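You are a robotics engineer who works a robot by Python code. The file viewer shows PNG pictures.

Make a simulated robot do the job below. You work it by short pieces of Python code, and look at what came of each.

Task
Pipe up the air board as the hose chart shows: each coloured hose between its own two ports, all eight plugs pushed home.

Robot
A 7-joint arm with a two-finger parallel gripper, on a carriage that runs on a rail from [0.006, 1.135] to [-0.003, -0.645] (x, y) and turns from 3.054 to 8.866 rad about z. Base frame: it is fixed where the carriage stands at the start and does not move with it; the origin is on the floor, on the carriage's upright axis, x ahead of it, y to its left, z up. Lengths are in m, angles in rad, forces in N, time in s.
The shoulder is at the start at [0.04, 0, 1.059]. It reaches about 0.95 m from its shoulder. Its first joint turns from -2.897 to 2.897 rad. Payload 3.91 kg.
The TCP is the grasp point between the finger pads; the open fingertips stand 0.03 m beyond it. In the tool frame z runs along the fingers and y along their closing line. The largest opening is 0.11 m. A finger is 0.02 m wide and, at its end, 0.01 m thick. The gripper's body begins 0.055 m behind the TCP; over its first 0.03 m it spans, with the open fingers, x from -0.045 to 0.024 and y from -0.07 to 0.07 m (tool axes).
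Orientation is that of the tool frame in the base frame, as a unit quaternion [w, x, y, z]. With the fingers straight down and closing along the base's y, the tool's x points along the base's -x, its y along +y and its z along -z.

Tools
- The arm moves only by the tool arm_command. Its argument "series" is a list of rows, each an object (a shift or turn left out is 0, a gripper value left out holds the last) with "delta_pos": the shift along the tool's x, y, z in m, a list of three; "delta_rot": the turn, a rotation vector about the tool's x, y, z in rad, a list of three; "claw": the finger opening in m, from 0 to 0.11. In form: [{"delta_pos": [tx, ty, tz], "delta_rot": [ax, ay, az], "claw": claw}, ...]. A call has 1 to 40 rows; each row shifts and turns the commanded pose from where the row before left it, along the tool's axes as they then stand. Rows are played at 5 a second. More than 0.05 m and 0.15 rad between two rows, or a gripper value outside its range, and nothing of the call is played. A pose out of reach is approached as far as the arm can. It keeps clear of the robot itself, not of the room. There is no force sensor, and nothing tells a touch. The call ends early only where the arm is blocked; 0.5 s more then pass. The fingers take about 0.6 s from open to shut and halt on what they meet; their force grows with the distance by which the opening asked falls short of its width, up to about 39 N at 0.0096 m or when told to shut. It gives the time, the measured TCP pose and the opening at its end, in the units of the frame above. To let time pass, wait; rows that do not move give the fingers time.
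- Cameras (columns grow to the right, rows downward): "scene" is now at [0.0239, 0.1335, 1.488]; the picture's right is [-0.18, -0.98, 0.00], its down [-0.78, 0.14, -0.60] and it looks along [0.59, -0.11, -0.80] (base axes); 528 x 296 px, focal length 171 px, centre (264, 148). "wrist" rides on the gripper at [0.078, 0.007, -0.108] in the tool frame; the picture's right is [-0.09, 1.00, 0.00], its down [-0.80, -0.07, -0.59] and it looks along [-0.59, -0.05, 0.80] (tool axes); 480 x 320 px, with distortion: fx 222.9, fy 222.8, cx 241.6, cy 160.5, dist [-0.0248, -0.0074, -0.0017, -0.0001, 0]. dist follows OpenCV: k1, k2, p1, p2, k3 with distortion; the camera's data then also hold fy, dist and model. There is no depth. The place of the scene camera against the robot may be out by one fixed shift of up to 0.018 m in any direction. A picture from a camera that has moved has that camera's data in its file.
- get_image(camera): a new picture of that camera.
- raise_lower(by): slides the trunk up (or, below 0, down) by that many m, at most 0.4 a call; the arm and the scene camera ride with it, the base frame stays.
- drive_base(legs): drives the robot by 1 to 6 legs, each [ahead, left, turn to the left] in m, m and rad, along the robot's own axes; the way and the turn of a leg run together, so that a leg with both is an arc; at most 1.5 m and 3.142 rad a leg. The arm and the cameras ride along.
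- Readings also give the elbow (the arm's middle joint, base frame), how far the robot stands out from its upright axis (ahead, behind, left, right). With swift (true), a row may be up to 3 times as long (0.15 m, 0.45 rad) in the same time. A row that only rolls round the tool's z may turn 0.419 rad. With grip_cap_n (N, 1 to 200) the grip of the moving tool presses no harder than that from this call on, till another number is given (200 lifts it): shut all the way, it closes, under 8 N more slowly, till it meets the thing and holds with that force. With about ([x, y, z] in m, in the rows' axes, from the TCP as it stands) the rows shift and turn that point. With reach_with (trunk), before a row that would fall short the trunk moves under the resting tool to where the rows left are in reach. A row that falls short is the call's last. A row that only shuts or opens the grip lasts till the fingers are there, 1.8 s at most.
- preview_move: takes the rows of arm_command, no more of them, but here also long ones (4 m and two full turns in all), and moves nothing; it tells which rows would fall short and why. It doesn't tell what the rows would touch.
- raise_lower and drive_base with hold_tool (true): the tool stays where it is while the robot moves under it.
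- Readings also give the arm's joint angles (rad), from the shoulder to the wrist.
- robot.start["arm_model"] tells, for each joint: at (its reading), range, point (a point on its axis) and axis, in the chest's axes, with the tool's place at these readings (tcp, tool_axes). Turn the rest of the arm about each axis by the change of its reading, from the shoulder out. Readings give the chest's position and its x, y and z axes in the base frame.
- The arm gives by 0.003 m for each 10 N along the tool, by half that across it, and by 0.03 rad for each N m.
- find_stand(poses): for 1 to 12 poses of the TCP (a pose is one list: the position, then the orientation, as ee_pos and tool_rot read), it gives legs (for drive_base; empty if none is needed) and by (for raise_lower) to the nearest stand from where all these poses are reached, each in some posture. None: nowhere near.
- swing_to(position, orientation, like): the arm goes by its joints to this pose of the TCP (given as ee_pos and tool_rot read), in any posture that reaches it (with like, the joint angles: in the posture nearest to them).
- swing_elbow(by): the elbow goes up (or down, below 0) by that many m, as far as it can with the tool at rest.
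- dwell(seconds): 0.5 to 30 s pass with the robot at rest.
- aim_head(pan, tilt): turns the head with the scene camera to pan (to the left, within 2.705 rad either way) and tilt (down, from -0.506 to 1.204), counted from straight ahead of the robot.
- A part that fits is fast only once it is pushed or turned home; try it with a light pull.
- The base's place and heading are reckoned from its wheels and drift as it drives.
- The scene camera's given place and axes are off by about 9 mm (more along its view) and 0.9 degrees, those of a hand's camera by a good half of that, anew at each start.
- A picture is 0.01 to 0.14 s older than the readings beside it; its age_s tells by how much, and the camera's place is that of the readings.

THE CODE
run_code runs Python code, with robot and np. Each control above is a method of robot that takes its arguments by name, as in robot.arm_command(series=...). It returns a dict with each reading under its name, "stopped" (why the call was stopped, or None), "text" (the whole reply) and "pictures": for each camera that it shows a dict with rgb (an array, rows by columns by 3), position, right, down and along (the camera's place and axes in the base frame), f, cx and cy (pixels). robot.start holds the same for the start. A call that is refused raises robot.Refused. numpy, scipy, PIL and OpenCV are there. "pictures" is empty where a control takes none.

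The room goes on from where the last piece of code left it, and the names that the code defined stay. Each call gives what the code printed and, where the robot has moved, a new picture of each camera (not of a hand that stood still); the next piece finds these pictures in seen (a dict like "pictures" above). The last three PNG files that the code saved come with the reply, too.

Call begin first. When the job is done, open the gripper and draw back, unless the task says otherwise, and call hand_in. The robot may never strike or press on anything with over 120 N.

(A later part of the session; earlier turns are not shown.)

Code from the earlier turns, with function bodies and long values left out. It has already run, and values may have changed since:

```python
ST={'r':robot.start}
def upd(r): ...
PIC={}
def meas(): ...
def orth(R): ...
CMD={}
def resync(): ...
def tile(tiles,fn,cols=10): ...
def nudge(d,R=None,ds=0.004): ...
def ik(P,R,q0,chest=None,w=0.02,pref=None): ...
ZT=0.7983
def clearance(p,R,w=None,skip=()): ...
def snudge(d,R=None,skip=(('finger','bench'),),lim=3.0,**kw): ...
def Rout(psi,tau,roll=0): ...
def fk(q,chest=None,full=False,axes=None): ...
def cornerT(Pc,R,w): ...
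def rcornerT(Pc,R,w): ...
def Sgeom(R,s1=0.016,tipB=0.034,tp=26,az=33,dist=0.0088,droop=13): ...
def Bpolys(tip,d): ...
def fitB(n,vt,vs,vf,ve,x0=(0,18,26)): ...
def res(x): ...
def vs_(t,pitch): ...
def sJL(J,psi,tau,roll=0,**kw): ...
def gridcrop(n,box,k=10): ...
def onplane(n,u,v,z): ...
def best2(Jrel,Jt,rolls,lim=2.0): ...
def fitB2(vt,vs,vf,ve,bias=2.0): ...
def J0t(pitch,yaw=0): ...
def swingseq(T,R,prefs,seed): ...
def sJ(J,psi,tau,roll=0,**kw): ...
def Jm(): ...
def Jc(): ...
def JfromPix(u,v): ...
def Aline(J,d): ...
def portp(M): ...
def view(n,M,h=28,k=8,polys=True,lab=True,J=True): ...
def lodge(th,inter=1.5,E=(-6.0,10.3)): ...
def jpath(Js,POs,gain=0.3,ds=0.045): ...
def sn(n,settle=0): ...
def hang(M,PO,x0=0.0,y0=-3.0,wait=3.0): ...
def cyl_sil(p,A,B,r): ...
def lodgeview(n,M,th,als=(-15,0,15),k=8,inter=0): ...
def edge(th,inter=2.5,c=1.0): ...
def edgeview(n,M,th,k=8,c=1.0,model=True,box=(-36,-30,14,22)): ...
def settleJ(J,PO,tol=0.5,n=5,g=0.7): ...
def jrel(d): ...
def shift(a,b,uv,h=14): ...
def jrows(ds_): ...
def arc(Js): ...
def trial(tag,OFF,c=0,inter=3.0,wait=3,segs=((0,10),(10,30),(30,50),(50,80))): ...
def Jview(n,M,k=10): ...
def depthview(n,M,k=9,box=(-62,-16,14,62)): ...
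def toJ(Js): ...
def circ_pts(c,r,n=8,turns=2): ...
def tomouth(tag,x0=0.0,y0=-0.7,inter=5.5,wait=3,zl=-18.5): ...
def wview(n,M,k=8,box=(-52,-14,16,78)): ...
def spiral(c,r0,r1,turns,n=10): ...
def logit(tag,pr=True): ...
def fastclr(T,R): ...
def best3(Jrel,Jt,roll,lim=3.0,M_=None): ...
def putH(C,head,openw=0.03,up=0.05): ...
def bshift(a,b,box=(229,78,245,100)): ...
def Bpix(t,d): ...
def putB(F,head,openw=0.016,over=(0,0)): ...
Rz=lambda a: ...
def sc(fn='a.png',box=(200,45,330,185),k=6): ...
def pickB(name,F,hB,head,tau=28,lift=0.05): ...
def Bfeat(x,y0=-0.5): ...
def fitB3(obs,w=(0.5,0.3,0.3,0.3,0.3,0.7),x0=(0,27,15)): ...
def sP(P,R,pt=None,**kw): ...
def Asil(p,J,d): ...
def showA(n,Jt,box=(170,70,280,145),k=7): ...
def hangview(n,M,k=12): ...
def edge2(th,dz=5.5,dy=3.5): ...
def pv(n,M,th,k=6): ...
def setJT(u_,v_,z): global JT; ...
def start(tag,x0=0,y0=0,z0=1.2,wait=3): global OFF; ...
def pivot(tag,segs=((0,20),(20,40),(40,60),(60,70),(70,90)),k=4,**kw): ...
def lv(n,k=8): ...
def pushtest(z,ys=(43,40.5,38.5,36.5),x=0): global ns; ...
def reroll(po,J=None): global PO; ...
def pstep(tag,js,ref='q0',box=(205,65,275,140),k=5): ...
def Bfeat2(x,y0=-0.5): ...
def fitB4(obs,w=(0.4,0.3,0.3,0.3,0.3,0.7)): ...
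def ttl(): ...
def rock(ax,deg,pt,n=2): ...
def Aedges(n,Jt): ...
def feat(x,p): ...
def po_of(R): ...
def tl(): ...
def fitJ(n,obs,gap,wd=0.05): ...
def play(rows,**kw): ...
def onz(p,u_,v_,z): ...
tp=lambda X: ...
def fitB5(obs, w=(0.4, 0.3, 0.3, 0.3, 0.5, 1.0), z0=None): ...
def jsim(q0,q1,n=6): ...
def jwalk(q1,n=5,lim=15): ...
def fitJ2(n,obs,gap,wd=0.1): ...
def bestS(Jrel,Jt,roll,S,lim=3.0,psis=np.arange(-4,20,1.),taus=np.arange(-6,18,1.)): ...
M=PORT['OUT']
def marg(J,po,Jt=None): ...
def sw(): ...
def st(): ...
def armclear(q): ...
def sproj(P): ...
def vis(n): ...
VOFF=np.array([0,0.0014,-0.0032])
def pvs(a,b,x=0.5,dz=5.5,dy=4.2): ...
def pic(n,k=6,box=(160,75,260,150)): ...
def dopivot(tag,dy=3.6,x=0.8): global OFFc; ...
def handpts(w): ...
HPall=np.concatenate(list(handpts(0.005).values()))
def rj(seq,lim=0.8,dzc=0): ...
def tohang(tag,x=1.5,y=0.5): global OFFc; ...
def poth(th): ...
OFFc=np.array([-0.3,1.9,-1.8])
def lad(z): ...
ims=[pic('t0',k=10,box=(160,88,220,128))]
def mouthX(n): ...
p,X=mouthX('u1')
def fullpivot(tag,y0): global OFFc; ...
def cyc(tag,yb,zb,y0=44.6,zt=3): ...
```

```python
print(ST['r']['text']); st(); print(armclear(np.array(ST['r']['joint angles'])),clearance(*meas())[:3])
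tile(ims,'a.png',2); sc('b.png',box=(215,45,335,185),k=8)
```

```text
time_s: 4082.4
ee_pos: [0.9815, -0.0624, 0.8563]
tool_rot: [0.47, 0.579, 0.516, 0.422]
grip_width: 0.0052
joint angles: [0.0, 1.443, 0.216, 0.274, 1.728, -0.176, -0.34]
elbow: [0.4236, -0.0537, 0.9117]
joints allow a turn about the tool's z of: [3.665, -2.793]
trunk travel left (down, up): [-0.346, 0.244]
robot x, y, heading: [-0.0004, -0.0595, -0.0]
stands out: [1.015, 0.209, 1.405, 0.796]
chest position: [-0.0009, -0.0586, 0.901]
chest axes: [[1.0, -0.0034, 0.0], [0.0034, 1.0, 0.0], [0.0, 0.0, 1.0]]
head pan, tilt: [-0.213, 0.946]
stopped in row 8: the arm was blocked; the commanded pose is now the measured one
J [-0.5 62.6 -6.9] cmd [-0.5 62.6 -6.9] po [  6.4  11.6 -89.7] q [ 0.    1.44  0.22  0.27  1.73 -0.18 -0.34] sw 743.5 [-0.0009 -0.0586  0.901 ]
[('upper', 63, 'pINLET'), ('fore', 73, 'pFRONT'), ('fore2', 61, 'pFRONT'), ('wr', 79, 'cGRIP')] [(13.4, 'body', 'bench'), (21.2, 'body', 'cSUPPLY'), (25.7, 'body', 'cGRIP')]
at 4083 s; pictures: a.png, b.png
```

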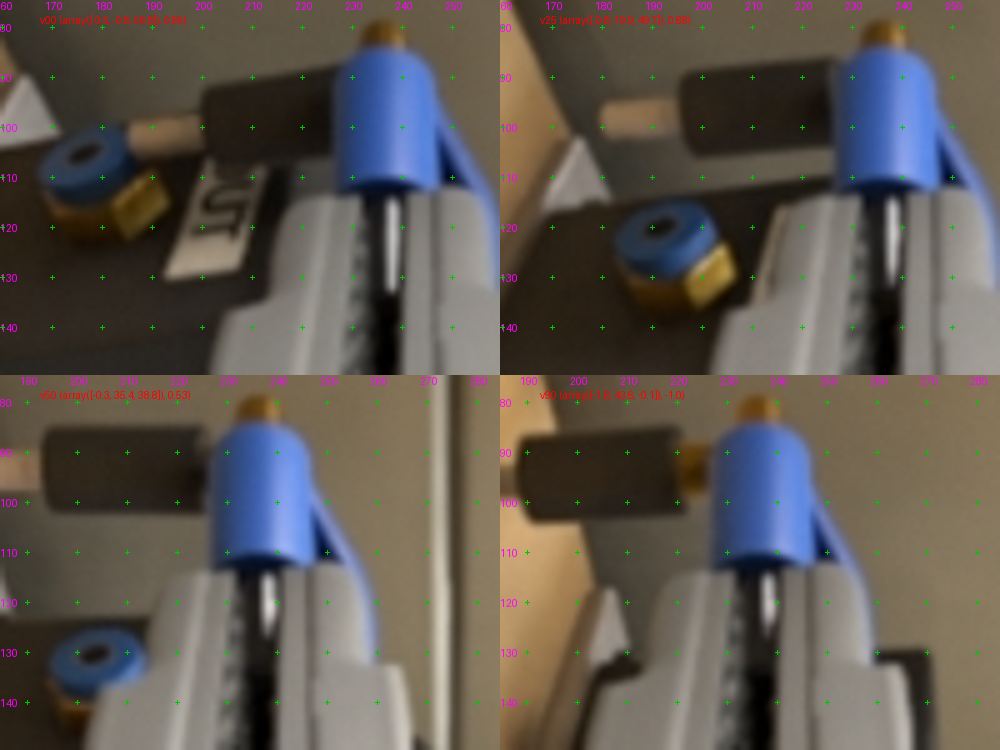

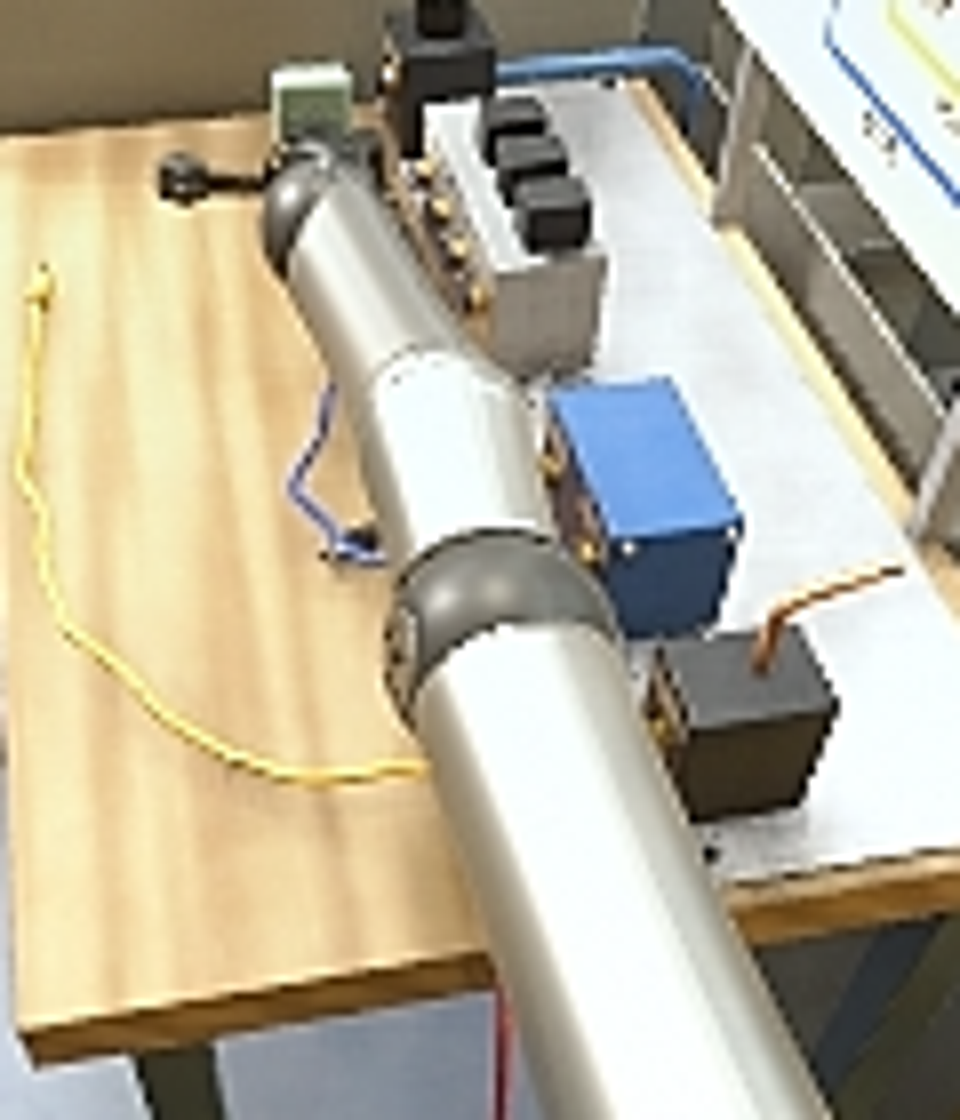

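```python
upd(robot.raise_lower(by=0.035)); resync(); st()
snudge([-0.03,0.03,0.03],ds=0.012); snudge([-0.06,0.07,0.02],ds=0.02); st()
sc('a.png',box=(235,55,345,175),k=9)
```

```text
J [-0.7 63.2 27.6] cmd [-0.7 63.2 27.6] po [  6.4  11.6 -89.8] q [ 0.    1.44  0.22  0.28  1.72 -0.18 -0.33] sw 743.3 [-0.0013 -0.0591  0.9326]
J [-91.9 162.6  76.8] cmd [-90.7 163.2  77.6] po [  6.5  11.9 -89.7] q [-0.14  0.95  0.09  1.13  0.8  -0.44  0.82] sw 665.1 [-0.0021 -0.0581  0.9343]
at 4088 s; pictures: scene, wrist, a.png
```

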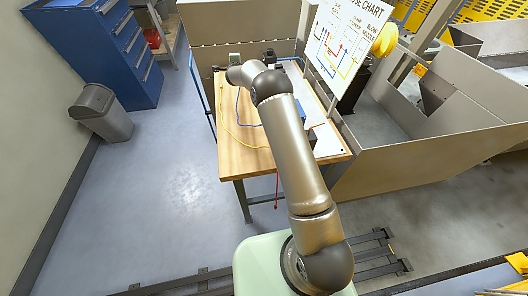

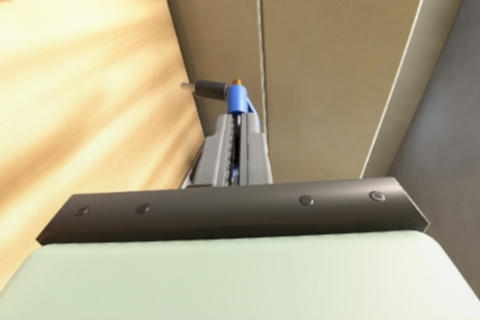

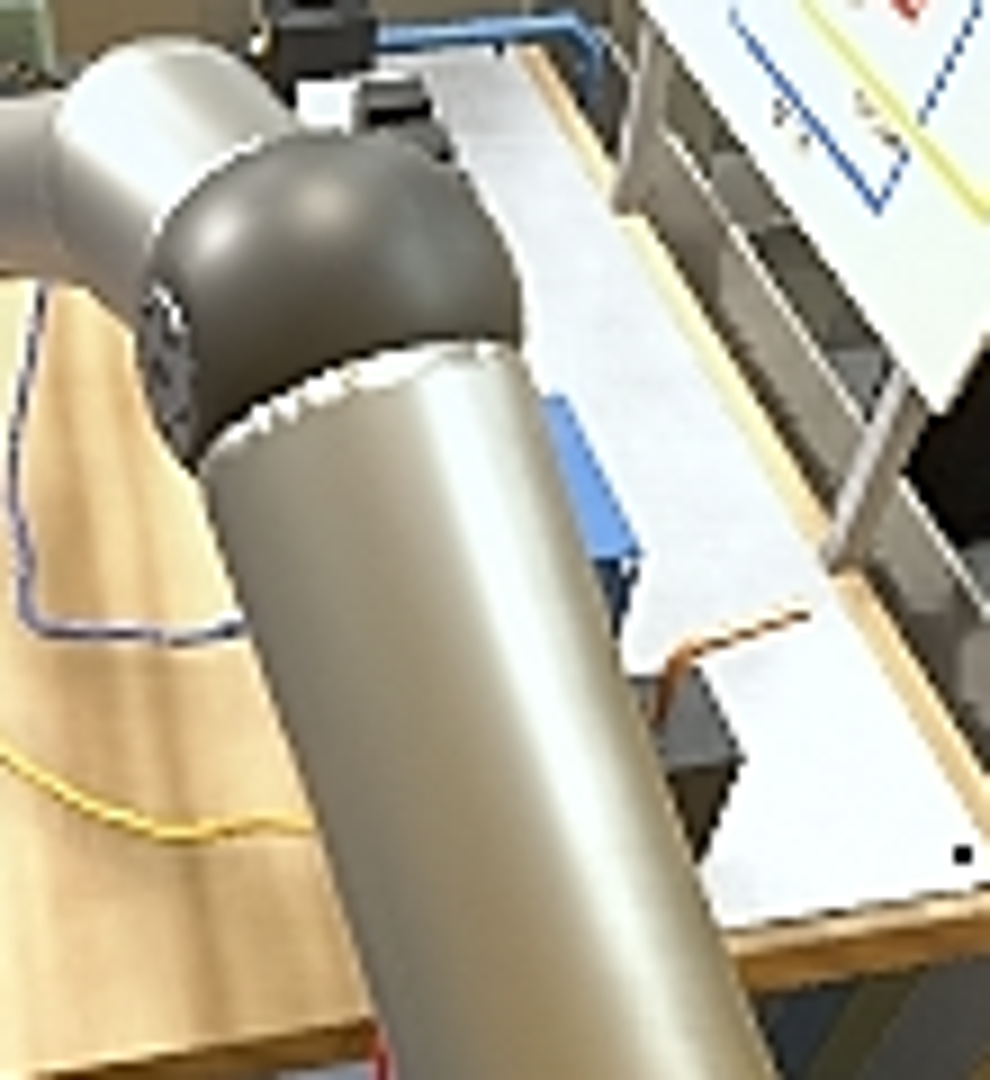

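```python
upd(robot.drive_base(legs=[[0,0.015,0]])); resync(); print(ST['r']['robot x, y, heading']); st()
OFFc=np.array([-0.3,1.5,-1.5])
rj([((-60,100,78),(9,9,-88)),((-25,45,72),poth(0)),((-8,20,68),poth(0)),((-2,8,66),poth(0)),((2,2,64),poth(0)),((2.5,-0.8,63),poth(0))]); upd(robot.dwell(seconds=5)); sn('u2'); print(vis('u2')); st()
p,X=mouthX('u2'); print(((X-M)*1000).round(1)); tile(hangview('u2',X,k=12),'a.png',2)
```

```text
[-0.0034, -0.0405, 0.003]
J [-90.1 177.8  78.1] cmd [-90.1 177.8  78.1] po [  6.5  11.8 -89.7] q [-0.14  0.95  0.09  1.13  0.8  -0.44  0.82] sw 665.4 [ 0.0006 -0.0434  0.9349]
(array([-0.4, -0.4, 63.3]), 0.84)
J [-0.3  1.4 59.9] cmd [ 2.2  0.7 61.5] po [ 10.4   7.6 -82. ] q [ 0.05  1.43  0.05  0.25  1.71 -0.14 -0.03] sw 743.7 [-0.0018 -0.0432  0.9303]
[ 0.1  1.8 -3.5]
at 4103 s; pictures: scene, wrist, a.png
```

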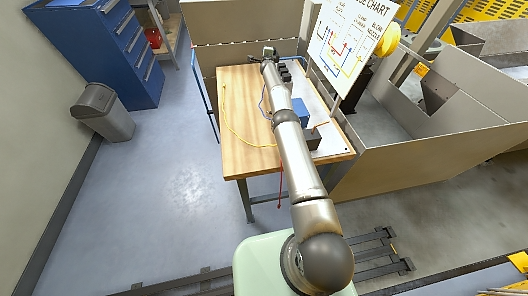

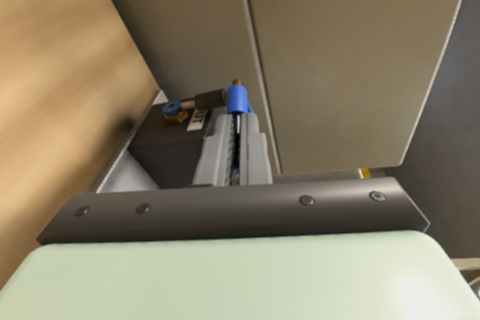

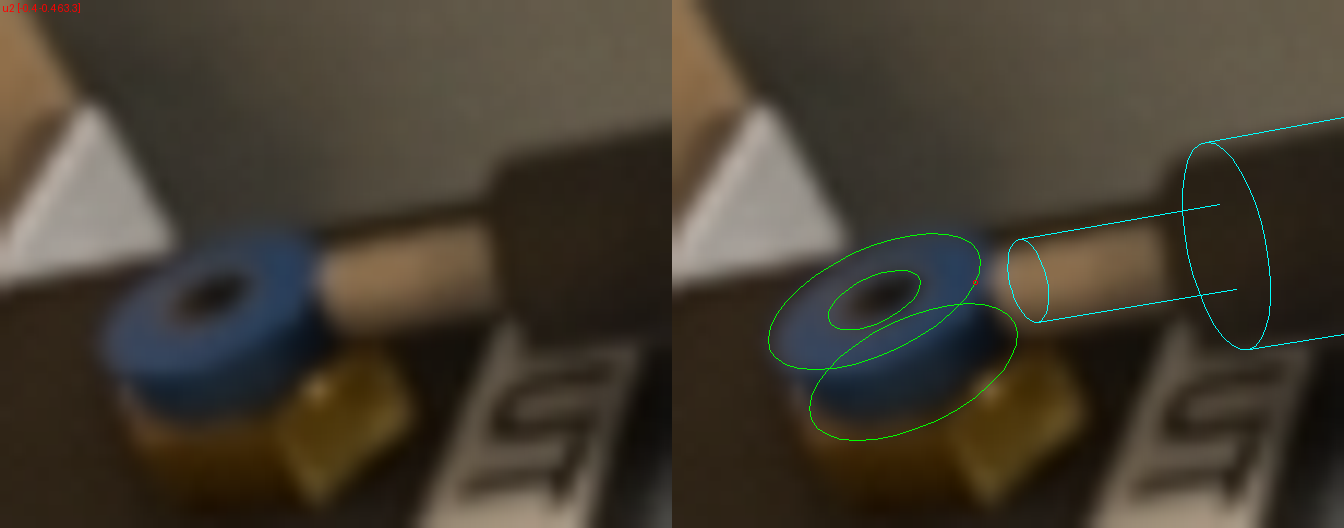

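```python
JT=np.array([0.0078,-0.0011,0.0706])
for J in ((1.4,0.5,62),(1.4,0.5,58.5),(1.4,0.5,55),(1.4,4,53),(1.4,8,52),(1.4,15,50)):
    print(J,[(po[:2],marg(J,po)) for po in ((10,5,-82),(10,5.6,-82),(10.2,6.5,-82),(10.2,7.4,-82))])
PT0=(10,5.3,-82)
rj([((2.5,0,62.5),PT0)]); upd(robot.dwell(seconds=4)); sn('u3'); print(vis('u3')); st()
p,X=mouthX('u3'); tile(hangview('u3',X,k=12),'a.png',2)
```

```text
(1.4, 0.5, 62) [((10, 5), (-0.5, 3.5)), ((10, 5.6), (-0.8, 4.8)), ((10.2, 6.5), (-1.4, 6.9)), ((10.2, 7.4), (-2.0, 7.0))]
(1.4, 0.5, 58.5) [((10, 5), (-0.5, -0.0)), ((10, 5.6), (-0.8, 1.3)), ((10.2, 6.5), (-1.4, 3.4)), ((10.2, 7.4), (-1.9, 5.5))]
(1.4, 0.5, 55) [((10, 5), (-0.5, -2.1)), ((10, 5.6), (-0.7, -2.0)), ((10.2, 6.5), (-1.3, -0.1)), ((10.2, 7.4), (-1.9, 2.0))]
(1.4, 4, 53) [((10, 5), (-0.3, 0.5)), ((10, 5.6), (-0.6, 1.5)), ((10.2, 6.5), (-1.1, 2.1)), ((10.2, 7.4), (-1.7, 2.2))]
(1.4, 8, 52) [((10, 5), (-0.1, 1.8)), ((10, 5.6), (-0.4, 3.1)), ((10.2, 6.5), (-0.9, 5.1)), ((10.2, 7.4), (-1.5, 6.2))]
(1.4, 15, 50) [((10, 5), (0.1, 2.8)), ((10, 5.6), (-0.1, 3.1)), ((10.2, 6.5), (-0.7, 4.6)), ((10.2, 7.4), (-1.2, 6.2))]
(array([ 0.1,  0.3, 62.1]), 0.87)
J [ 0.7  1.4 60.2] cmd [ 2.2  1.5 61. ] po [ 10.1   5.3 -82.1] q [ 0.05  1.52  0.09  0.1   1.8  -0.13 -0.17] sw 743.0 [-0.0014 -0.0434  0.9358]
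at 4109 s; pictures: scene, wrist, a.png
```

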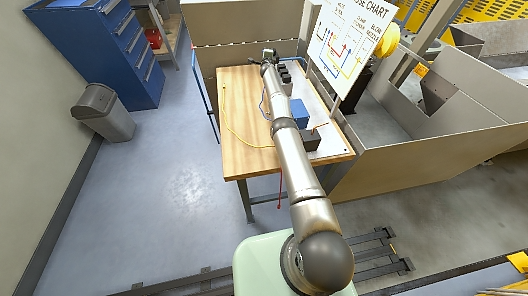

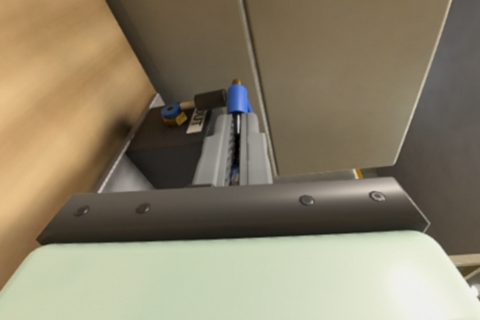

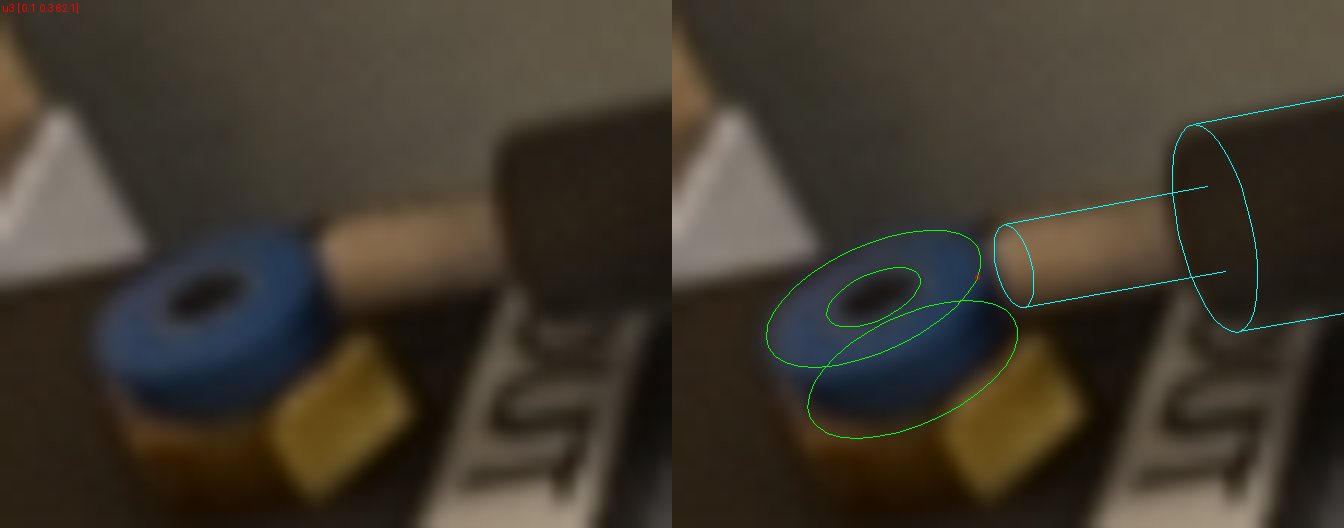

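```python
rj([((-3,1,63),PT0)]); st()
rj([((-7,2,63),PT0)]); st()
```

```text
PLAY: time_s: 4109.2
ee_pos: [0.9802, -0.1212, 0.925]
tool_rot: [0.488, 0.596, 0.433, 0.467]
grip_width: 0.0051
joint angles: [0.056, 1.546, 0.237, 0.044, 1.834, -0.147, -0.358]
elbow: [0.4196, -0.0586, 0.9083]
out of reach, approached as far as the arm can: row 1 (row 1: joint 4 at its end (1 is at the shoulder); short by 0.004 m and 0.0 rad)
joints allow a turn about the tool's z of: [3.316, -2.793]
t
Traceback (most recent call last):
  File "code529", line 1, in <module>
    rj([((-3,1,63),PT0)]); st()
    ~~^^^^^^^^^^^^^^^^^^^
  File "code510", line 9, in rj
    if not play(rows): raise Unsafe('stopped')
                       ^^^^^^^^^^^^^^^^^^^^^^^
Unsafe: stopped
at 4109 s; pictures: scene, wrist
```

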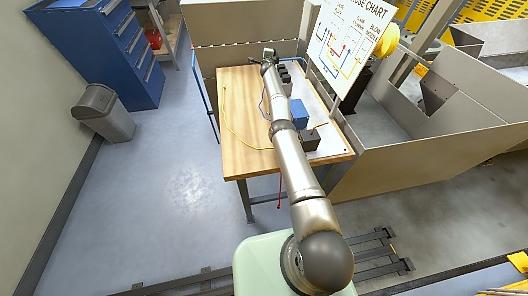

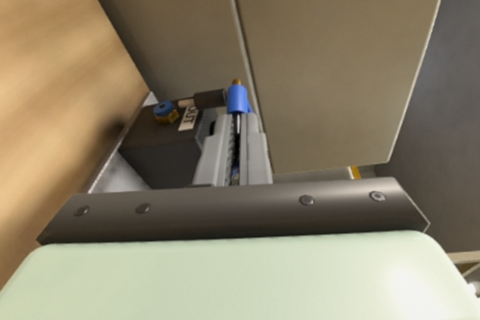

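```python
R0=Rout(*PT0); p0=M+np.array([-8,6,68])/1000-R0@JT; q0=np.array(ST['r']['joint angles']); q0[2]=0.3; q0[3]=0.5; q0[1]-=0.22; q0[4]=0.8; q0[6]+=0.95
q1,e=ik(p0,R0,q0,w=0.002,pref=0.3); print(q1.round(2),e); qa=np.array(ST['r']['joint angles'])
for t in np.linspace(0,1,7):
    p_,R_=fk(qa+t*(q1-qa)); print(round(t,2),((p_+R_@JT-M)*1000).round(1),po_of(R_),clearance(p_,orth(R_))[0])
```

```text
[ 0.12  1.32  0.3   0.52  0.64 -0.26  0.8 ] 3.652091224967809e-09
0.0 [-1.3 -1.9 64.9] [ 10.2   5.  -82.3] (4.2, 'body', 'valve')
0.17 [-0.9 -7.2 60.1] [ 11.3   6.1 -82.3] (1.0, 'body', 'valve')
0.33 [ -1.2 -10.6  57.9] [ 12.1   6.7 -82.3] (-0.1, 'body', 'valve')
0.5 [ -2.2 -11.4  58. ] [ 12.5   6.8 -82.4] (-0.1, 'body', 'valve')
0.67 [-3.6 -9.2 60.1] [ 12.3   6.5 -82.4] (1.7, 'body', 'valve')
0.83 [-5.4 -3.5 63.7] [ 11.5   6.  -82.2] (5.6, 'body', 'valve')
1.0 [-8.  6. 68.] [ 10.    5.3 -82. ] (10.7, 'body', 'cSUPPLY')
at 4109 s; pictures: none, as the robot has not moved
```

```python
resync(); snudge([0.0005,0.028,0.012],ds=0.008); st()
p0=M+np.array([-8,30,78])/1000-R0@JT; q1,e=ik(p0,R0,q1,w=0.002,pref=0.3); jwalk(q1,3,lim=8); st()
```

```text
J [ 0.3 29.3 72.4] cmd [-0.7 26.1 77.8] po [ 10.    5.4 -82.2] q [ 0.02  1.54  0.25  0.04  1.83 -0.19 -0.37] sw 741.3 [-0.0004 -0.0443  0.9359]
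[ 0.04  1.45  0.27  0.21  1.47 -0.22 -0.01] [ 0.03  1.47  0.12  0.17  1.69 -0.2  -0.08]
[ 0.06  1.37  0.28  0.38  1.1  -0.25  0.36] [ 0.02  1.58  0.09  0.06  1.66 -0.2  -0.03]
[ 0.09  1.29  0.3   0.55  0.73 -0.28  0.72] [ 0.1   1.29  0.32  0.56  0.71 -0.29  0.73]
J [ -8.4  30.9 129.8] cmd [ -8.4  30.9 129.8] po [  9.9   5.5 -81.8] q [ 0.1   1.29  0.32  0.56  0.71 -0.29  0.73] sw 732.1 [ 0.0003 -0.0439  0.9906]
at 4120 s; pictures: scene, wrist
```

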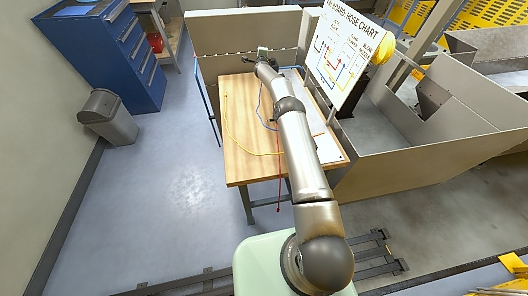

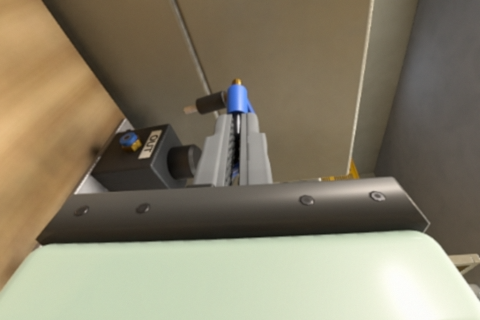

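```python
upd(robot.raise_lower(by=0.932-ST['r']['chest position'][2])); resync(); st()
def j4(): return ST['r']['joint angles'][3]
def creep(J,po,xs):
    for x in xs:
        rj([((x,J[0],J[1]),po)]); xr=(Jm()-M)[0]*1000; print(x,round(xr,1),round(j4(),2),end=' | ')
        if j4()<0.335 or xr>1.2: break
    print(); return x
rj([((-6,12,67),PT0)]); e=(Jm()-Jc())*1000; print(e.round(1))
rj([((-3,3,64.5),PT0),((-2,0,63.5),PT0)])
xc=creep((0,63),PT0,(-1,0,0.7,1.4,2.1,2.8)); upd(robot.dwell(seconds=4)); sn('u4'); print(vis('u4')); st()
p,X=mouthX('u4'); tile(hangview('u4',X,k=12),'a.png',2)
```

```text
J [-9.  29.9 73.2] cmd [-9.  29.9 73.2] po [ 10.    5.4 -81.9] q [ 0.09  1.28  0.3   0.56  0.72 -0.29  0.74] sw 732.0 [-0.0009 -0.0442  0.9307]
[-0.2  0.9 -0.7]
-1 -2.2 0.41 | 0 -1.6 0.39 | 0.7 -0.9 0.37 | 1.4 0.2 0.33 | 
(array([ 0.2,  1. , 62.9]), 0.84)
J [ 0.2  1.5 60.4] cmd [ 1.1  1.5 61.5] po [ 10.    5.3 -81.9] q [ 0.09  1.41  0.24  0.33  0.97 -0.17  0.52] sw 742.4 [-0.0009 -0.0441  0.9308]
at 4135 s; pictures: scene, wrist, a.png
```

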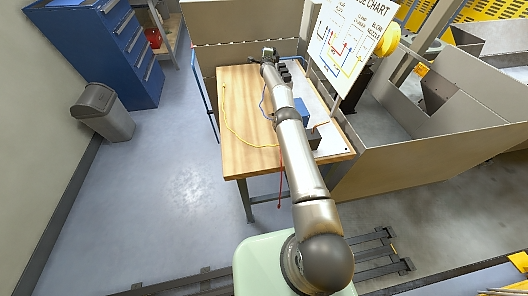

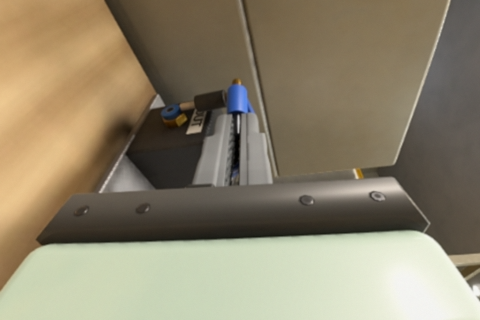

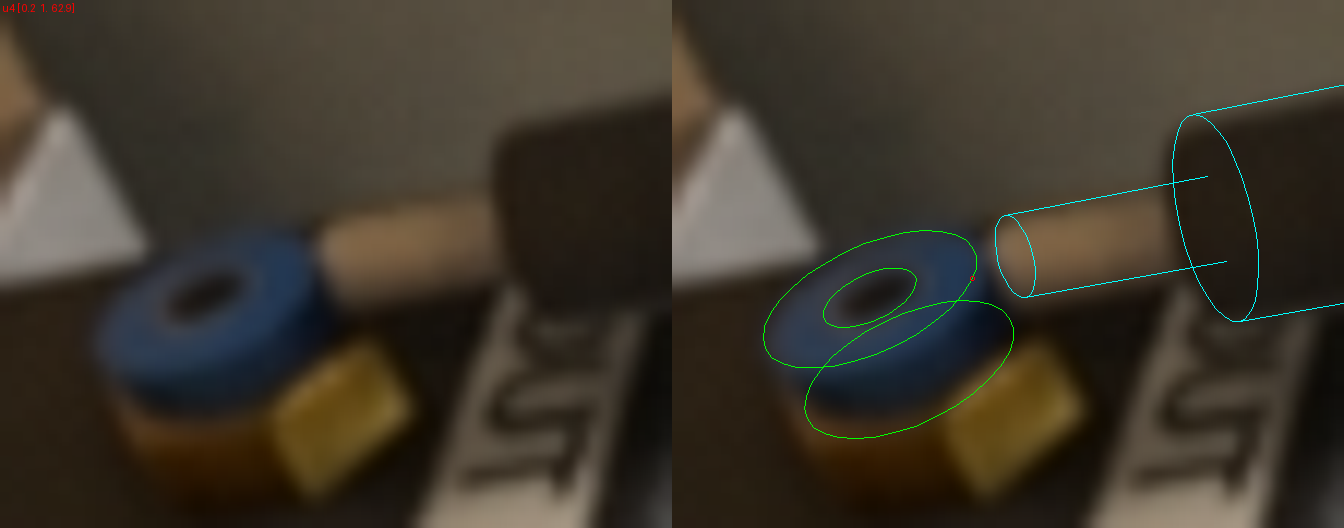

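```python
JT=np.array([0.0073,-0.0013,0.0706])
S0=np.array(ST['r']['chest position'])+[0.04,0,0]
def wr(J,po):
    R_=Rout(*po); return 1000*float(np.linalg.norm(M+np.array(J,float)/1000-R_@(JT+[0,0,0.205])-S0))
Jn=(Jc()-M)*1000-OFFc; WREF=wr(Jn,PT0)+0.5; print(Jn.round(1),WREF)
def lim(J,po,extra=0):
    J=np.array(J,float); J[0]-=max(0,wr(J,po)-(WREF-extra)); return (J,po)
def hanging(n):
    im=PIC[n]['rgb'].astype(float); a=im[91:99,200:214].mean(); b=im[72:80,200:214].mean(); return round(a/b,2)
print([(n,hanging(n)) for n in ('v25','v50','v90','r25','r50','r90','l1','m0','q25','q50')])
def poth(th): return (float(np.interp(th,[0,15,30,60,90],[10.2,9.6,8.3,7,6.7])),float(np.interp(th,[0,10,30,60,90],[7.2,6.8,6,4.4,4.2])),float(np.interp(th,[0,15,45],[-82,-82,-90])))
def pvs(a,b,x=1.8,dz=7,dy=5.5): rj([lim(edge2(th,dz,dy)*1000+[x,0,0],poth(th),0.6) for th in range(a,b+1,5)],lim=0.0)
print([(th,lim(edge2(th,7,5.5)*1000+[1.8,0,0],poth(th),0.6)[0].round(1),marg(edge2(th,7,5.5)*1000,poth(th))[1]) for th in (5,10,15,20,30,50,70,90)])
y0=Jn[1]-0.3
rj([lim((3,y0,62),PT0)]); upd(robot.dwell(seconds=1.5)); ims=[pic('w_h',k=5)]
rj([lim((3,y0,60),PT0),lim((3,y0,58.3),(10,5.8,-82)),lim((3,y0+0.3,56.5),(10.1,6.6,-82),0.3),lim((3,y0+0.8,54.5),poth(0),0.6)],lim=0.0); ims.append(pic('w00',k=5))
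tile(ims,'a.png',2)
```

```text
[ 1.3 -0.5 62.7] 744.13724295793
[('v25', np.float64(0.36)), ('v50', np.float64(0.38)), ('v90', np.float64(0.43)), ('r25', np.float64(0.98)), ('r50', np.float64(0.96)), ('r90', np.float64(0.93)), ('l1', np.float64(1.4)), ('m0', np.float64(1.39)), ('q25', np.float64(0.39)), ('q50', np.float64(0.37))]
[(5, array([ 0.6,  3.8, 52.3]), 2.0), (10, array([ 1. ,  7.6, 51.8]), 5.3), (15, array([ 1.3, 11.4, 51. ]), 4.6), (20, array([ 1.8, 15. , 49.8]), 4.2), (30, array([ 1.8, 22. , 46.6]), 4.9), (50, array([ 1.8, 33.7, 36.8]), 11.6), (70, array([ 1.8, 42.4, 23.5]), 3.7), (90, array([ 1.8, 45.5,  8.5]), 6.2)]
w_h real? [ 0.1 -0.4 63.4] cmd [ 1.8 -0.8 62. ] vis (array([ 0.1,  0.5, 62.6]), 0.84) sw 742.4 [ 0.09  1.41  0.24  0.33  0.97 -0.17  0.52]
w00 real? [-0.6 -0.1 55.7] cmd [ 0.1  0.  54.5] vis (array([-0.9,  0.5, 54.7]), 0.86) sw 742.5 [ 0.09  1.41  0.24  0.32  1.18 -0.16  0.32]
at 4139 s; pictures: scene, wrist, a.png
```

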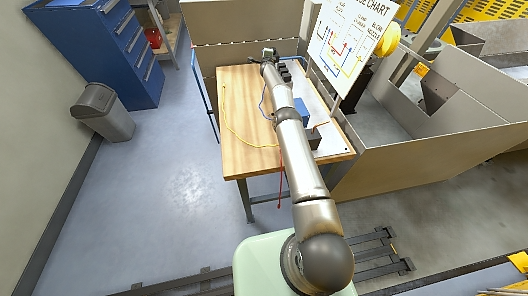

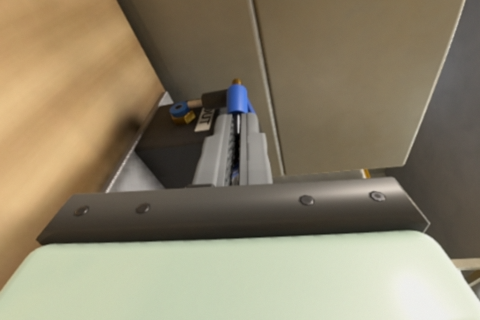

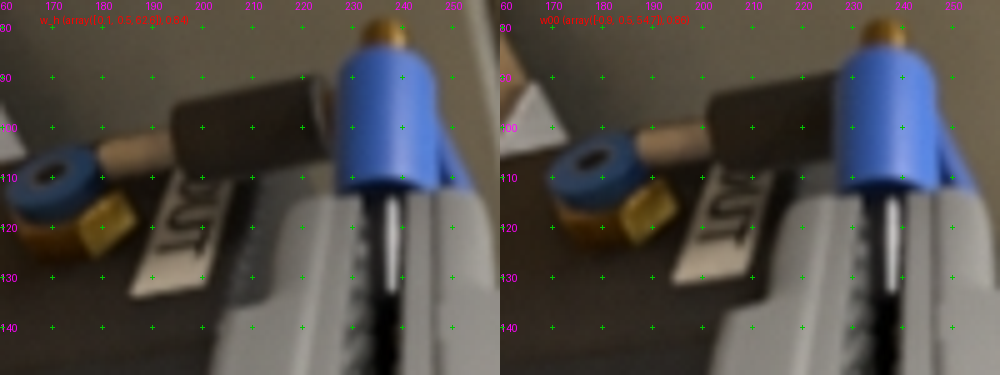

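```python
def stage(tag,a,b,box,**kw):
    pvs(a,b,**kw); im=pic(tag+str(b),k=5,box=box); ok=(b<20 or hanging(tag+str(b))>0.65) and j4()>0.24
    if not ok: print('STOP',hanging(tag+str(b)),j4())
    return im,ok
ims=[]
for a,b,box,kw in ((5,10,(160,75,260,150),{}),(15,25,(160,75,260,150),{}),(30,50,(185,75,285,150),dict(dz=6.5)),(55,70,(185,75,285,150),dict(dz=6,dy=5.8)),(75,90,(185,75,285,150),dict(dz=6,dy=5.8))):
    im,ok=stage('w',a,b,box,**kw); ims.append(im)
    if not ok: break
tile(ims,'a.png',3)
```

```text
w10 real? [ 1.1  7.4 52.8] cmd [ 1.   7.6 51.8] vis (array([ 0.9,  7.9, 51.8]), 0.9) sw 743.3 [ 0.07  1.44  0.25  0.28  1.19 -0.17  0.3 ]
w25 real? [ 1.3 18.7 49.6] cmd [ 1.8 18.6 48.4] vis (array([ 1.2, 19.3, 48.4]), 0.92) sw 742.7 [ 0.06  1.43  0.22  0.32  1.01 -0.17  0.45]
w50 real? [ 1.6 35.5 38.1] cmd [ 1.8 34.1 37.1] vis (array([ 8.1, 39.6, 45.3]), 0.53) sw 741.4 [ 0.06  1.42  0.26  0.37  0.66 -0.2   0.67]
w70 real? [ 1.4 42.2 24.8] cmd [ 1.8 42.3 23.9] vis (array([-2.1, 41. , 13.7]), -1.0) sw 741.1 [ 0.07  1.44  0.3   0.38  0.52 -0.22  0.78]
w90 real? [ 1.2 45.4  9.9] cmd [ 1.8 45.2  8.5] vis (array([-1.7, 43.6, -0.9]), -1.0) sw 741.8 [ 0.06  1.48  0.31  0.35  0.45 -0.23  0.83]
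at 4144 s; pictures: scene, wrist, a.png
```

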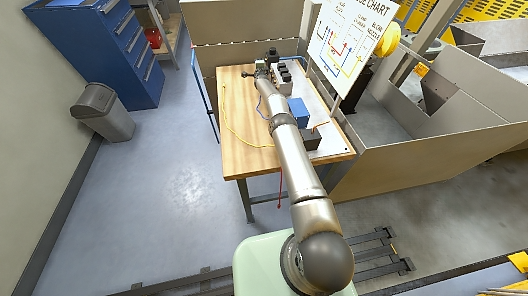

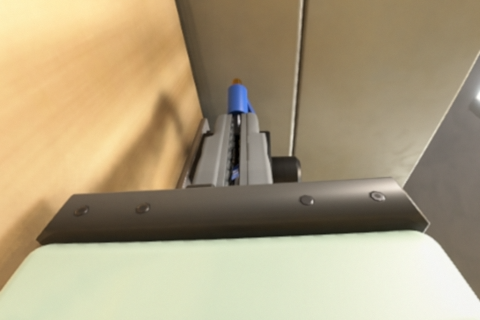

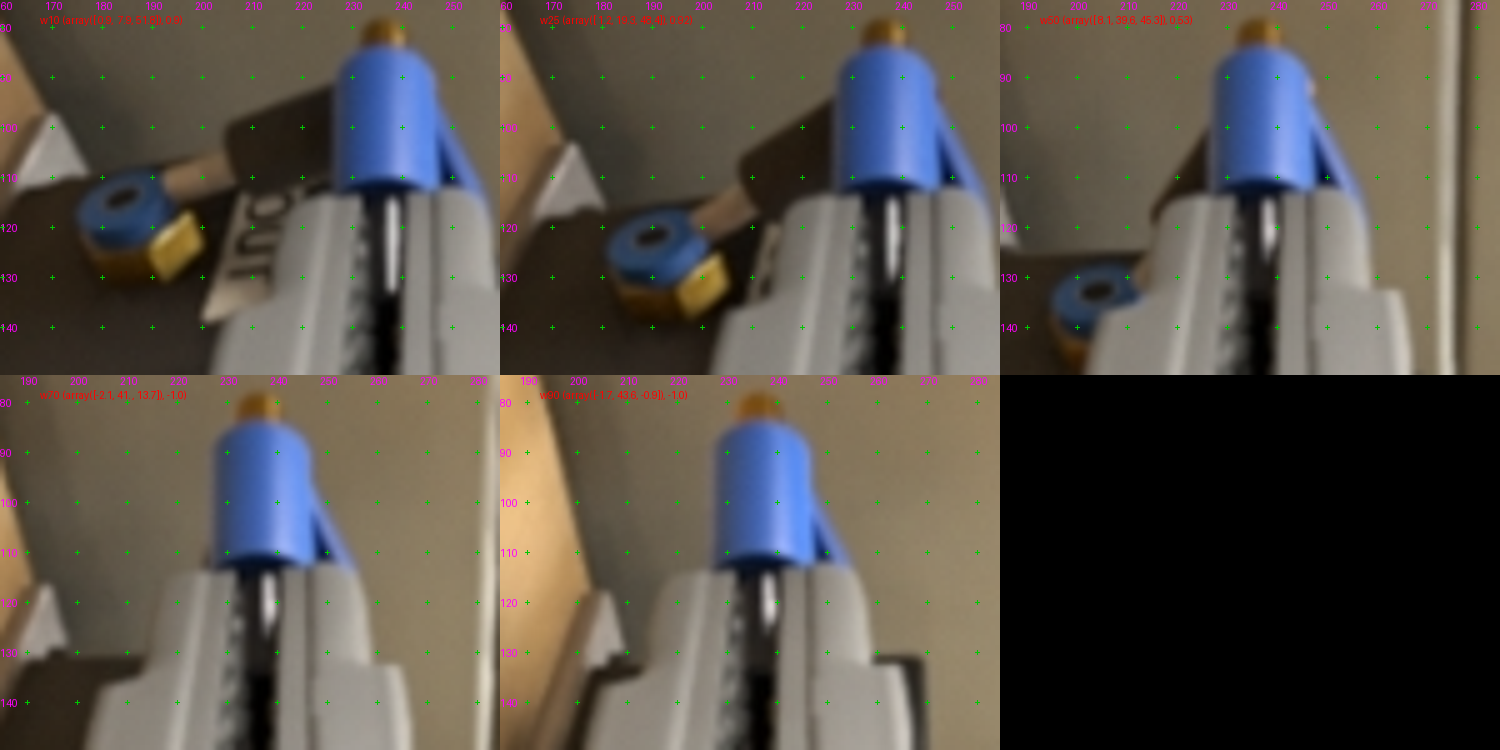

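```python
def lad(z): return (6.7,float(np.interp(z,[-15,-12,-9,-6,0,8],[12.6,11.2,9.7,8.2,5.8,4.2])),-90)
B3=(212,75,282,145)
def bulge(n):
    im=PIC[n]['rgb'].astype(float); r_=im[86:100,219:228]; return round(float(np.clip(r_[...,0]-r_[...,2]-30,0,None).sum()/100),1)
print([(n,bulge(n)) for n in ('p90','m0','l0','l1','l2','r90','w90')])
def peck(tag,zb,y0,yb=None,zt=3):
    yb=y0 if yb is None else yb
    rj([lim((1.8,y0,z),lad(z),1.0) for z in np.arange(0,zb+1,-3)]+[lim((1.8,yb,zb),lad(zb),1.0)]); sn(tag+'a'); qa=j4(); za=((Jm()-M-VOFF)*1000).round(1)
    rj([lim((1.8,y0,z),lad(z),1.0) for z in np.arange(zb+3,zt,3)]+[lim((1.8,y0,zt),lad(zt),1.0)]); sn(tag+'b')
    print(tag,'bottom',za,'j4',round(qa,2),'top',((Jm()-M-VOFF)*1000).round(1),'bulge',bulge(tag+'a'),bulge(tag+'b'),'hang',hanging(tag+'b'),'trunk',ST['r']['chest position'][2])
    return [gridcrop(tag+'a',B3,5),gridcrop(tag+'b',B3,5)]
rj([lim((1.8,44.2,8),lad(8),1.0),lim((1.8,43.2,7),lad(7),1.0)]); ims=[pic('x0',k=5,box=B3)]; print(bulge('x0'))
rj([lim((1.8,43.2,3),lad(3),1.0)]); ims.append(pic('x1',k=5,box=B3)); print(bulge('x1'))
ims+=peck('x2',-4,43.2); tile(ims,'a.png',4)
```

```text
[('p90', 16.6), ('m0', 15.3), ('l0', 12.6), ('l1', 1.0), ('l2', 0.1), ('r90', 0.2), ('w90', 3.8)]
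x0 real? [ 1.1 43.9  7.6] cmd [ 1.8 43.2  7. ] vis (array([-1.6, 42.1, -3.2]), -1.0) sw 741.5 [ 0.06  1.48  0.32  0.36  0.44 -0.24  0.84]
4.9
x1 real? [ 1.8 44.9  4. ] cmd [ 1.8 43.2  3. ] vis (array([-1. , 43. , -6.8]), -1.0) sw 743.0 [ 0.05  1.5   0.29  0.3   0.57 -0.2   0.73]
2.4
x2 bottom [ 0.7 44.1 -3.4] j4 0.3 top [ 0.8 44.2  3.7] bulge 0.1 4.7 hang 1.35 trunk 0.9307
at 4147 s; pictures: scene, wrist, a.png
```

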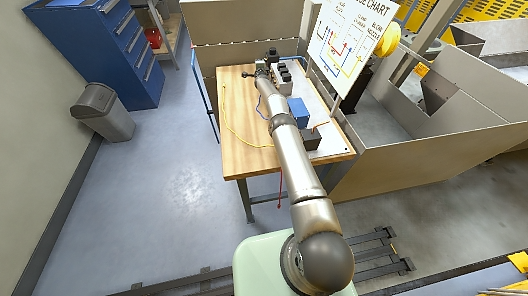

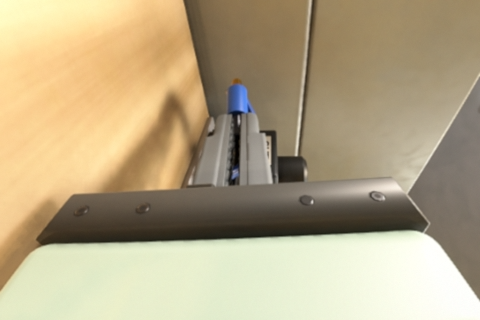

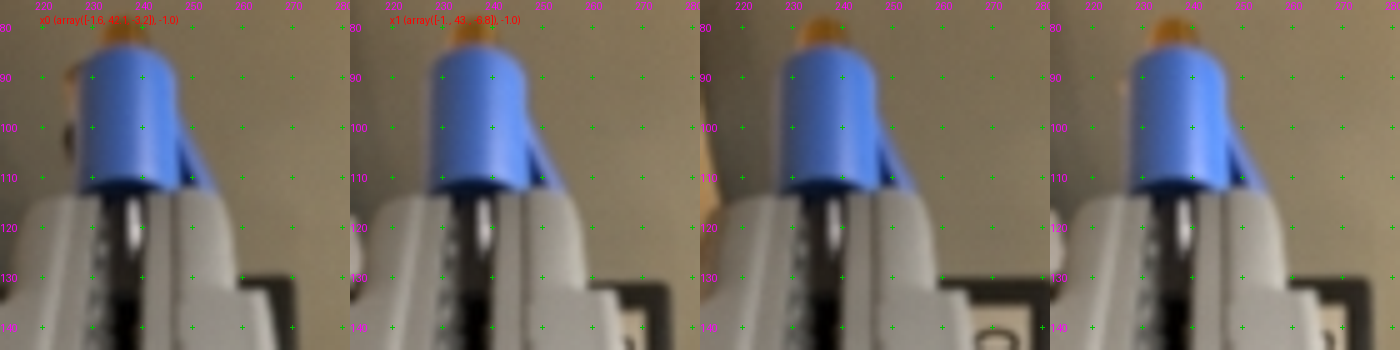

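```python
def peck(tag,zb,yb,yt=41.7,zt=3,ex=1.6):
    rj([lim((1.8,43.2,0),lad(0),ex)]+[lim((1.8,43.2,z),lad(z),ex) for z in np.arange(-3,zb+1,-3)]+[lim((1.8,yb,zb),lad(zb),ex)]); sn(tag+'a'); qa=j4(); za=((Jm()-M-VOFF)*1000).round(1)
    rj([lim((1.8,42.7,z),lad(z),ex) for z in np.arange(zb+3,zt-1,3)]+[lim((1.8,yt,zt),lad(zt),ex)]); sn(tag+'b')
    print(tag,'bottom',za,'j4',round(qa,2),'top',((Jm()-M-VOFF)*1000).round(1),'hang',hanging(tag+'b'),'trunk',ST['r']['chest position'][2])
    return [gridcrop(tag+'a',B3,6),gridcrop(tag+'b',B3,6)]
rj([lim((1.8,41.7,3),lad(3),1.6)]); ims=[pic('x3',k=6,box=B3)]
ims+=peck('x4',-7,43.4); tile(ims,'a.png',3)
```

```text
x3 real? [ 0.  41.6  4.3] cmd [ 1.3 41.7  3. ] vis (array([-2.7, 39.8, -6.6]), -1.0) sw 741.5 [ 0.07  1.47  0.3   0.36  0.5  -0.22  0.79]
x4 bottom [-1.  43.6 -6.5] j4 0.34 top [ 1.2 44.4  3.5] hang 1.28 trunk 0.9255
at 4151 s; pictures: scene, wrist, a.png
```

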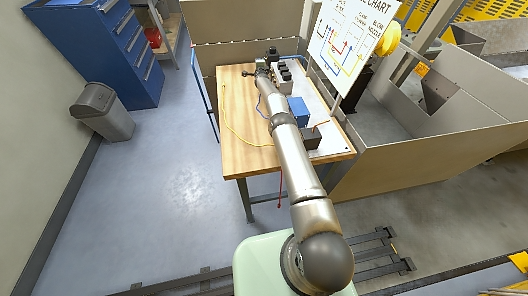

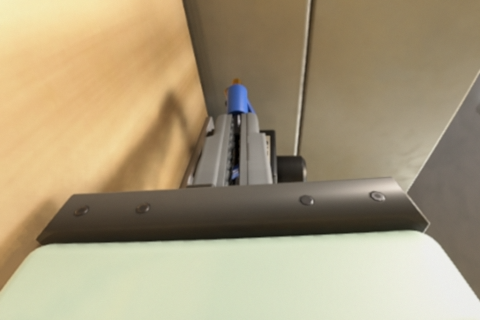

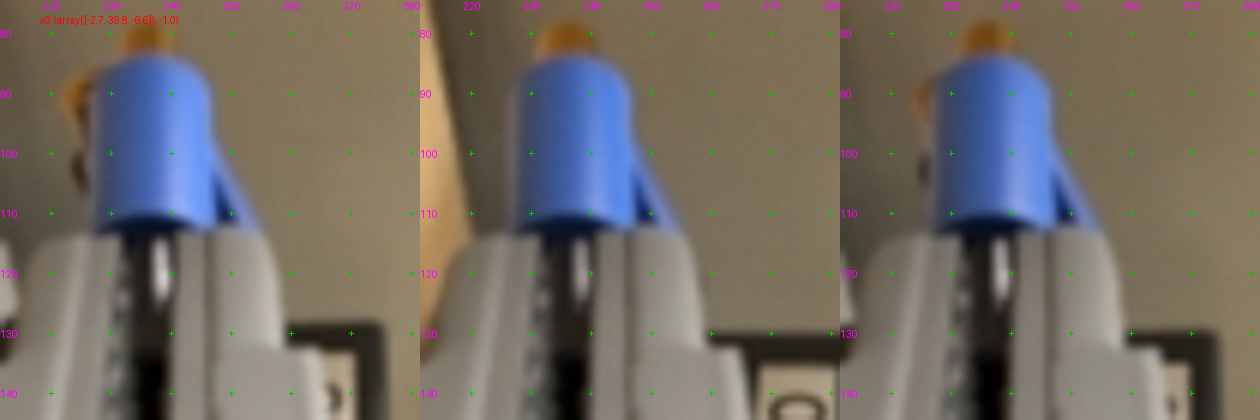

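```python
ims=peck('x5',-9.5,43.6,yt=41.2); tile(ims,'a.png',2)
```

```text
x5 bottom [-1.9 45.7 -8.9] j4 0.38 top [ 0.6 42.   3.7] hang 1.32 trunk 0.9164
at 4153 s; pictures: scene, wrist, a.png
```

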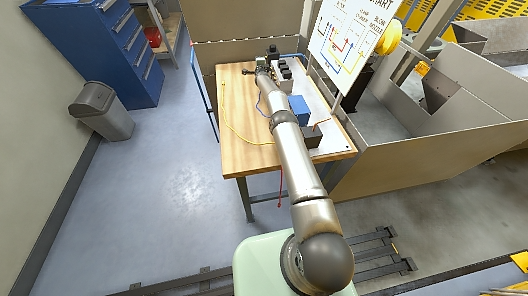

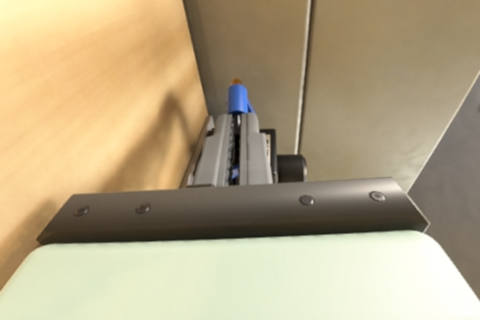

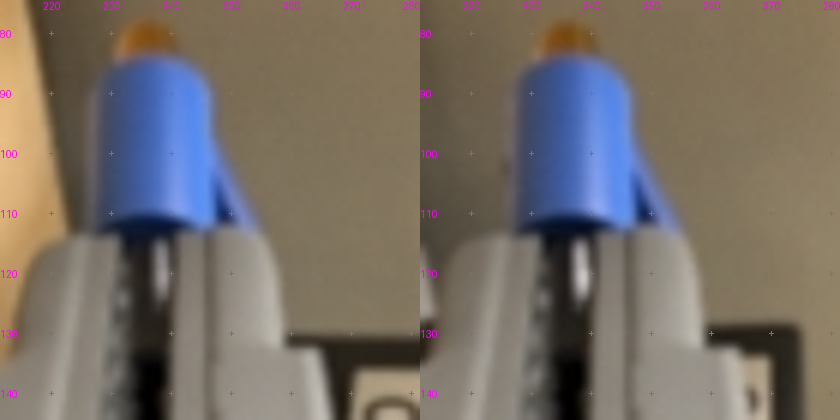

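```python
st(); S1=np.array(ST['r']['chest position'])+[0.04,0,0]
JL=np.array([0.0135,-0.006,0.068])
def bestP(J,Jt,roll,lim_=2.0,bench=7):
    out=[]
    for psi in np.arange(2,15,0.5):
        for tau in np.arange(0,12,0.5):
            R_=Rout(psi,tau,roll); out.append((np.linalg.norm(M+np.array(J)/1000-R_@(Jt+[0,0,0.205])-S1),psi,tau))
    for v,psi,tau in sorted(out):
        R_=Rout(psi,tau,roll); T=M+np.array(J)/1000-R_@Jt
        if fastclr(T,R_)>=lim_ and (HPall@R_.T+T)[:,2].min()-ZT>bench/1000: return (float(psi),float(tau),round(743.9-v*1000,1),clearance(T,R_)[0])
for roll in (-100,-105,-110,-115,-120,-125):
    print(roll,[bestP(J,JL,roll) for J in ((1.4,44,-3),(1.4,40,-3))])
```

```text
J [ 0.6 43.4  0.5] cmd [ 1.  42.7  1.5] po [  6.7   5.4 -90. ] q [ 0.06  1.44  0.24  0.38  0.56 -0.2   0.79] sw 741.0 [-0.0005 -0.0435  0.9164]
-100 [(9.5, 5.0, np.float64(-1.2), (2.2, 'body', 'cSUPPLY')), (11.5, 5.0, np.float64(-2.5), (2.8, 'body', 'cSUPPLY'))]
-105 [(10.0, 5.0, np.float64(-1.7), (2.8, 'body', 'cSUPPLY')), (11.5, 5.0, np.float64(-2.7), (2.2, 'body', 'cSUPPLY'))]
-110 [(6.5, 6.5, np.float64(-1.0), (2.4, 'body', 'cSUPPLY')), (8.0, 6.5, np.float64(-1.5), (2.0, 'body', 'cSUPPLY'))]
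-115 [(7.5, 4.5, np.float64(-0.6), (3.0, 'body', 'cSUPPLY')), (9.0, 4.5, np.float64(-1.3), (2.4, 'body', 'cSUPPLY'))]
-120 [(8.0, 4.5, np.float64(-0.9), (2.8, 'body', 'cSUPPLY')), (9.5, 4.5, np.float64(-1.7), (2.2, 'body', 'cSUPPLY'))]
-125 [(9.5, 6.5, np.float64(-2.9), (2.8, 'body', 'cSUPPLY')), (11.0, 6.5, np.float64(-3.9), (2.3, 'body', 'cSUPPLY'))]
at 4153 s; pictures: none, as the robot has not moved
```

```python
JT=np.array([0.0128,-0.0055,0.0687]); S0=S1.copy()
Jn=(Jc()-M)*1000-OFFc; po_now=tuple(po_of(CMD['R'])); WREF=wr(Jn,po_now)+1.6; print(Jn.round(1),po_now,WREF)
PP=(8.5,5.2,-115)
seq=[lim((1.5,46.5,-0.8),po) for po in ((7.3,5.3,-93),(8.5,5.6,-98),(9,6,-103),(8.7,6,-108),(8.5,5.5,-112),PP)]
print([(s[0].round(1),marg(s[0],s[1])) for s in seq])
rj(seq[:3],lim=0.8); ims=[pic('y0',k=6,box=B3)]
rj(seq[3:],lim=0.8); ims.append(pic('y1',k=6,box=(200,75,270,145))); print(po_of(meas()[1]),ST['r']['chest position'])
tile(ims,'a.png',2)
```

```text
[-0.3 46.9 -1. ] (np.float64(6.7), np.float64(5.2), np.float64(-90.0)) 742.9049642835303
[(array([ 1. , 46.5, -0.8]), (1.0, 2.0)), (array([ 0.3, 46.5, -0.8]), (1.0, 3.5)), (array([-0.3, 46.5, -0.8]), (1.0, 3.8)), (array([-0.3, 46.5, -0.8]), (1.0, 3.7)), (array([-0.1, 46.5, -0.8]), (1.0, 6.1)), (array([-0.1, 46.5, -0.8]), (1.0, 8.3))]
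y0 real? [-0.8 47.1 -0.2] cmd [-0.3 46.5 -0.8] vis (array([ -3.2,  44.8, -10.7]), -1.0) sw 742.4 [ 0.01  1.45  0.1   0.33  0.93 -0.2   0.34]
y1 real? [-0.4 49.2  1.2] cmd [-0.1 46.5 -0.8] vis (array([-2.3, 46.5, -8.9]), -1.0) sw 742.6 [ 0.    1.46  0.03  0.32  0.91 -0.19  0.21]
[   8.5    5.3 -115. ] [-0.0004, -0.0435, 0.9163]
at 4157 s; pictures: scene, wrist, a.png
```

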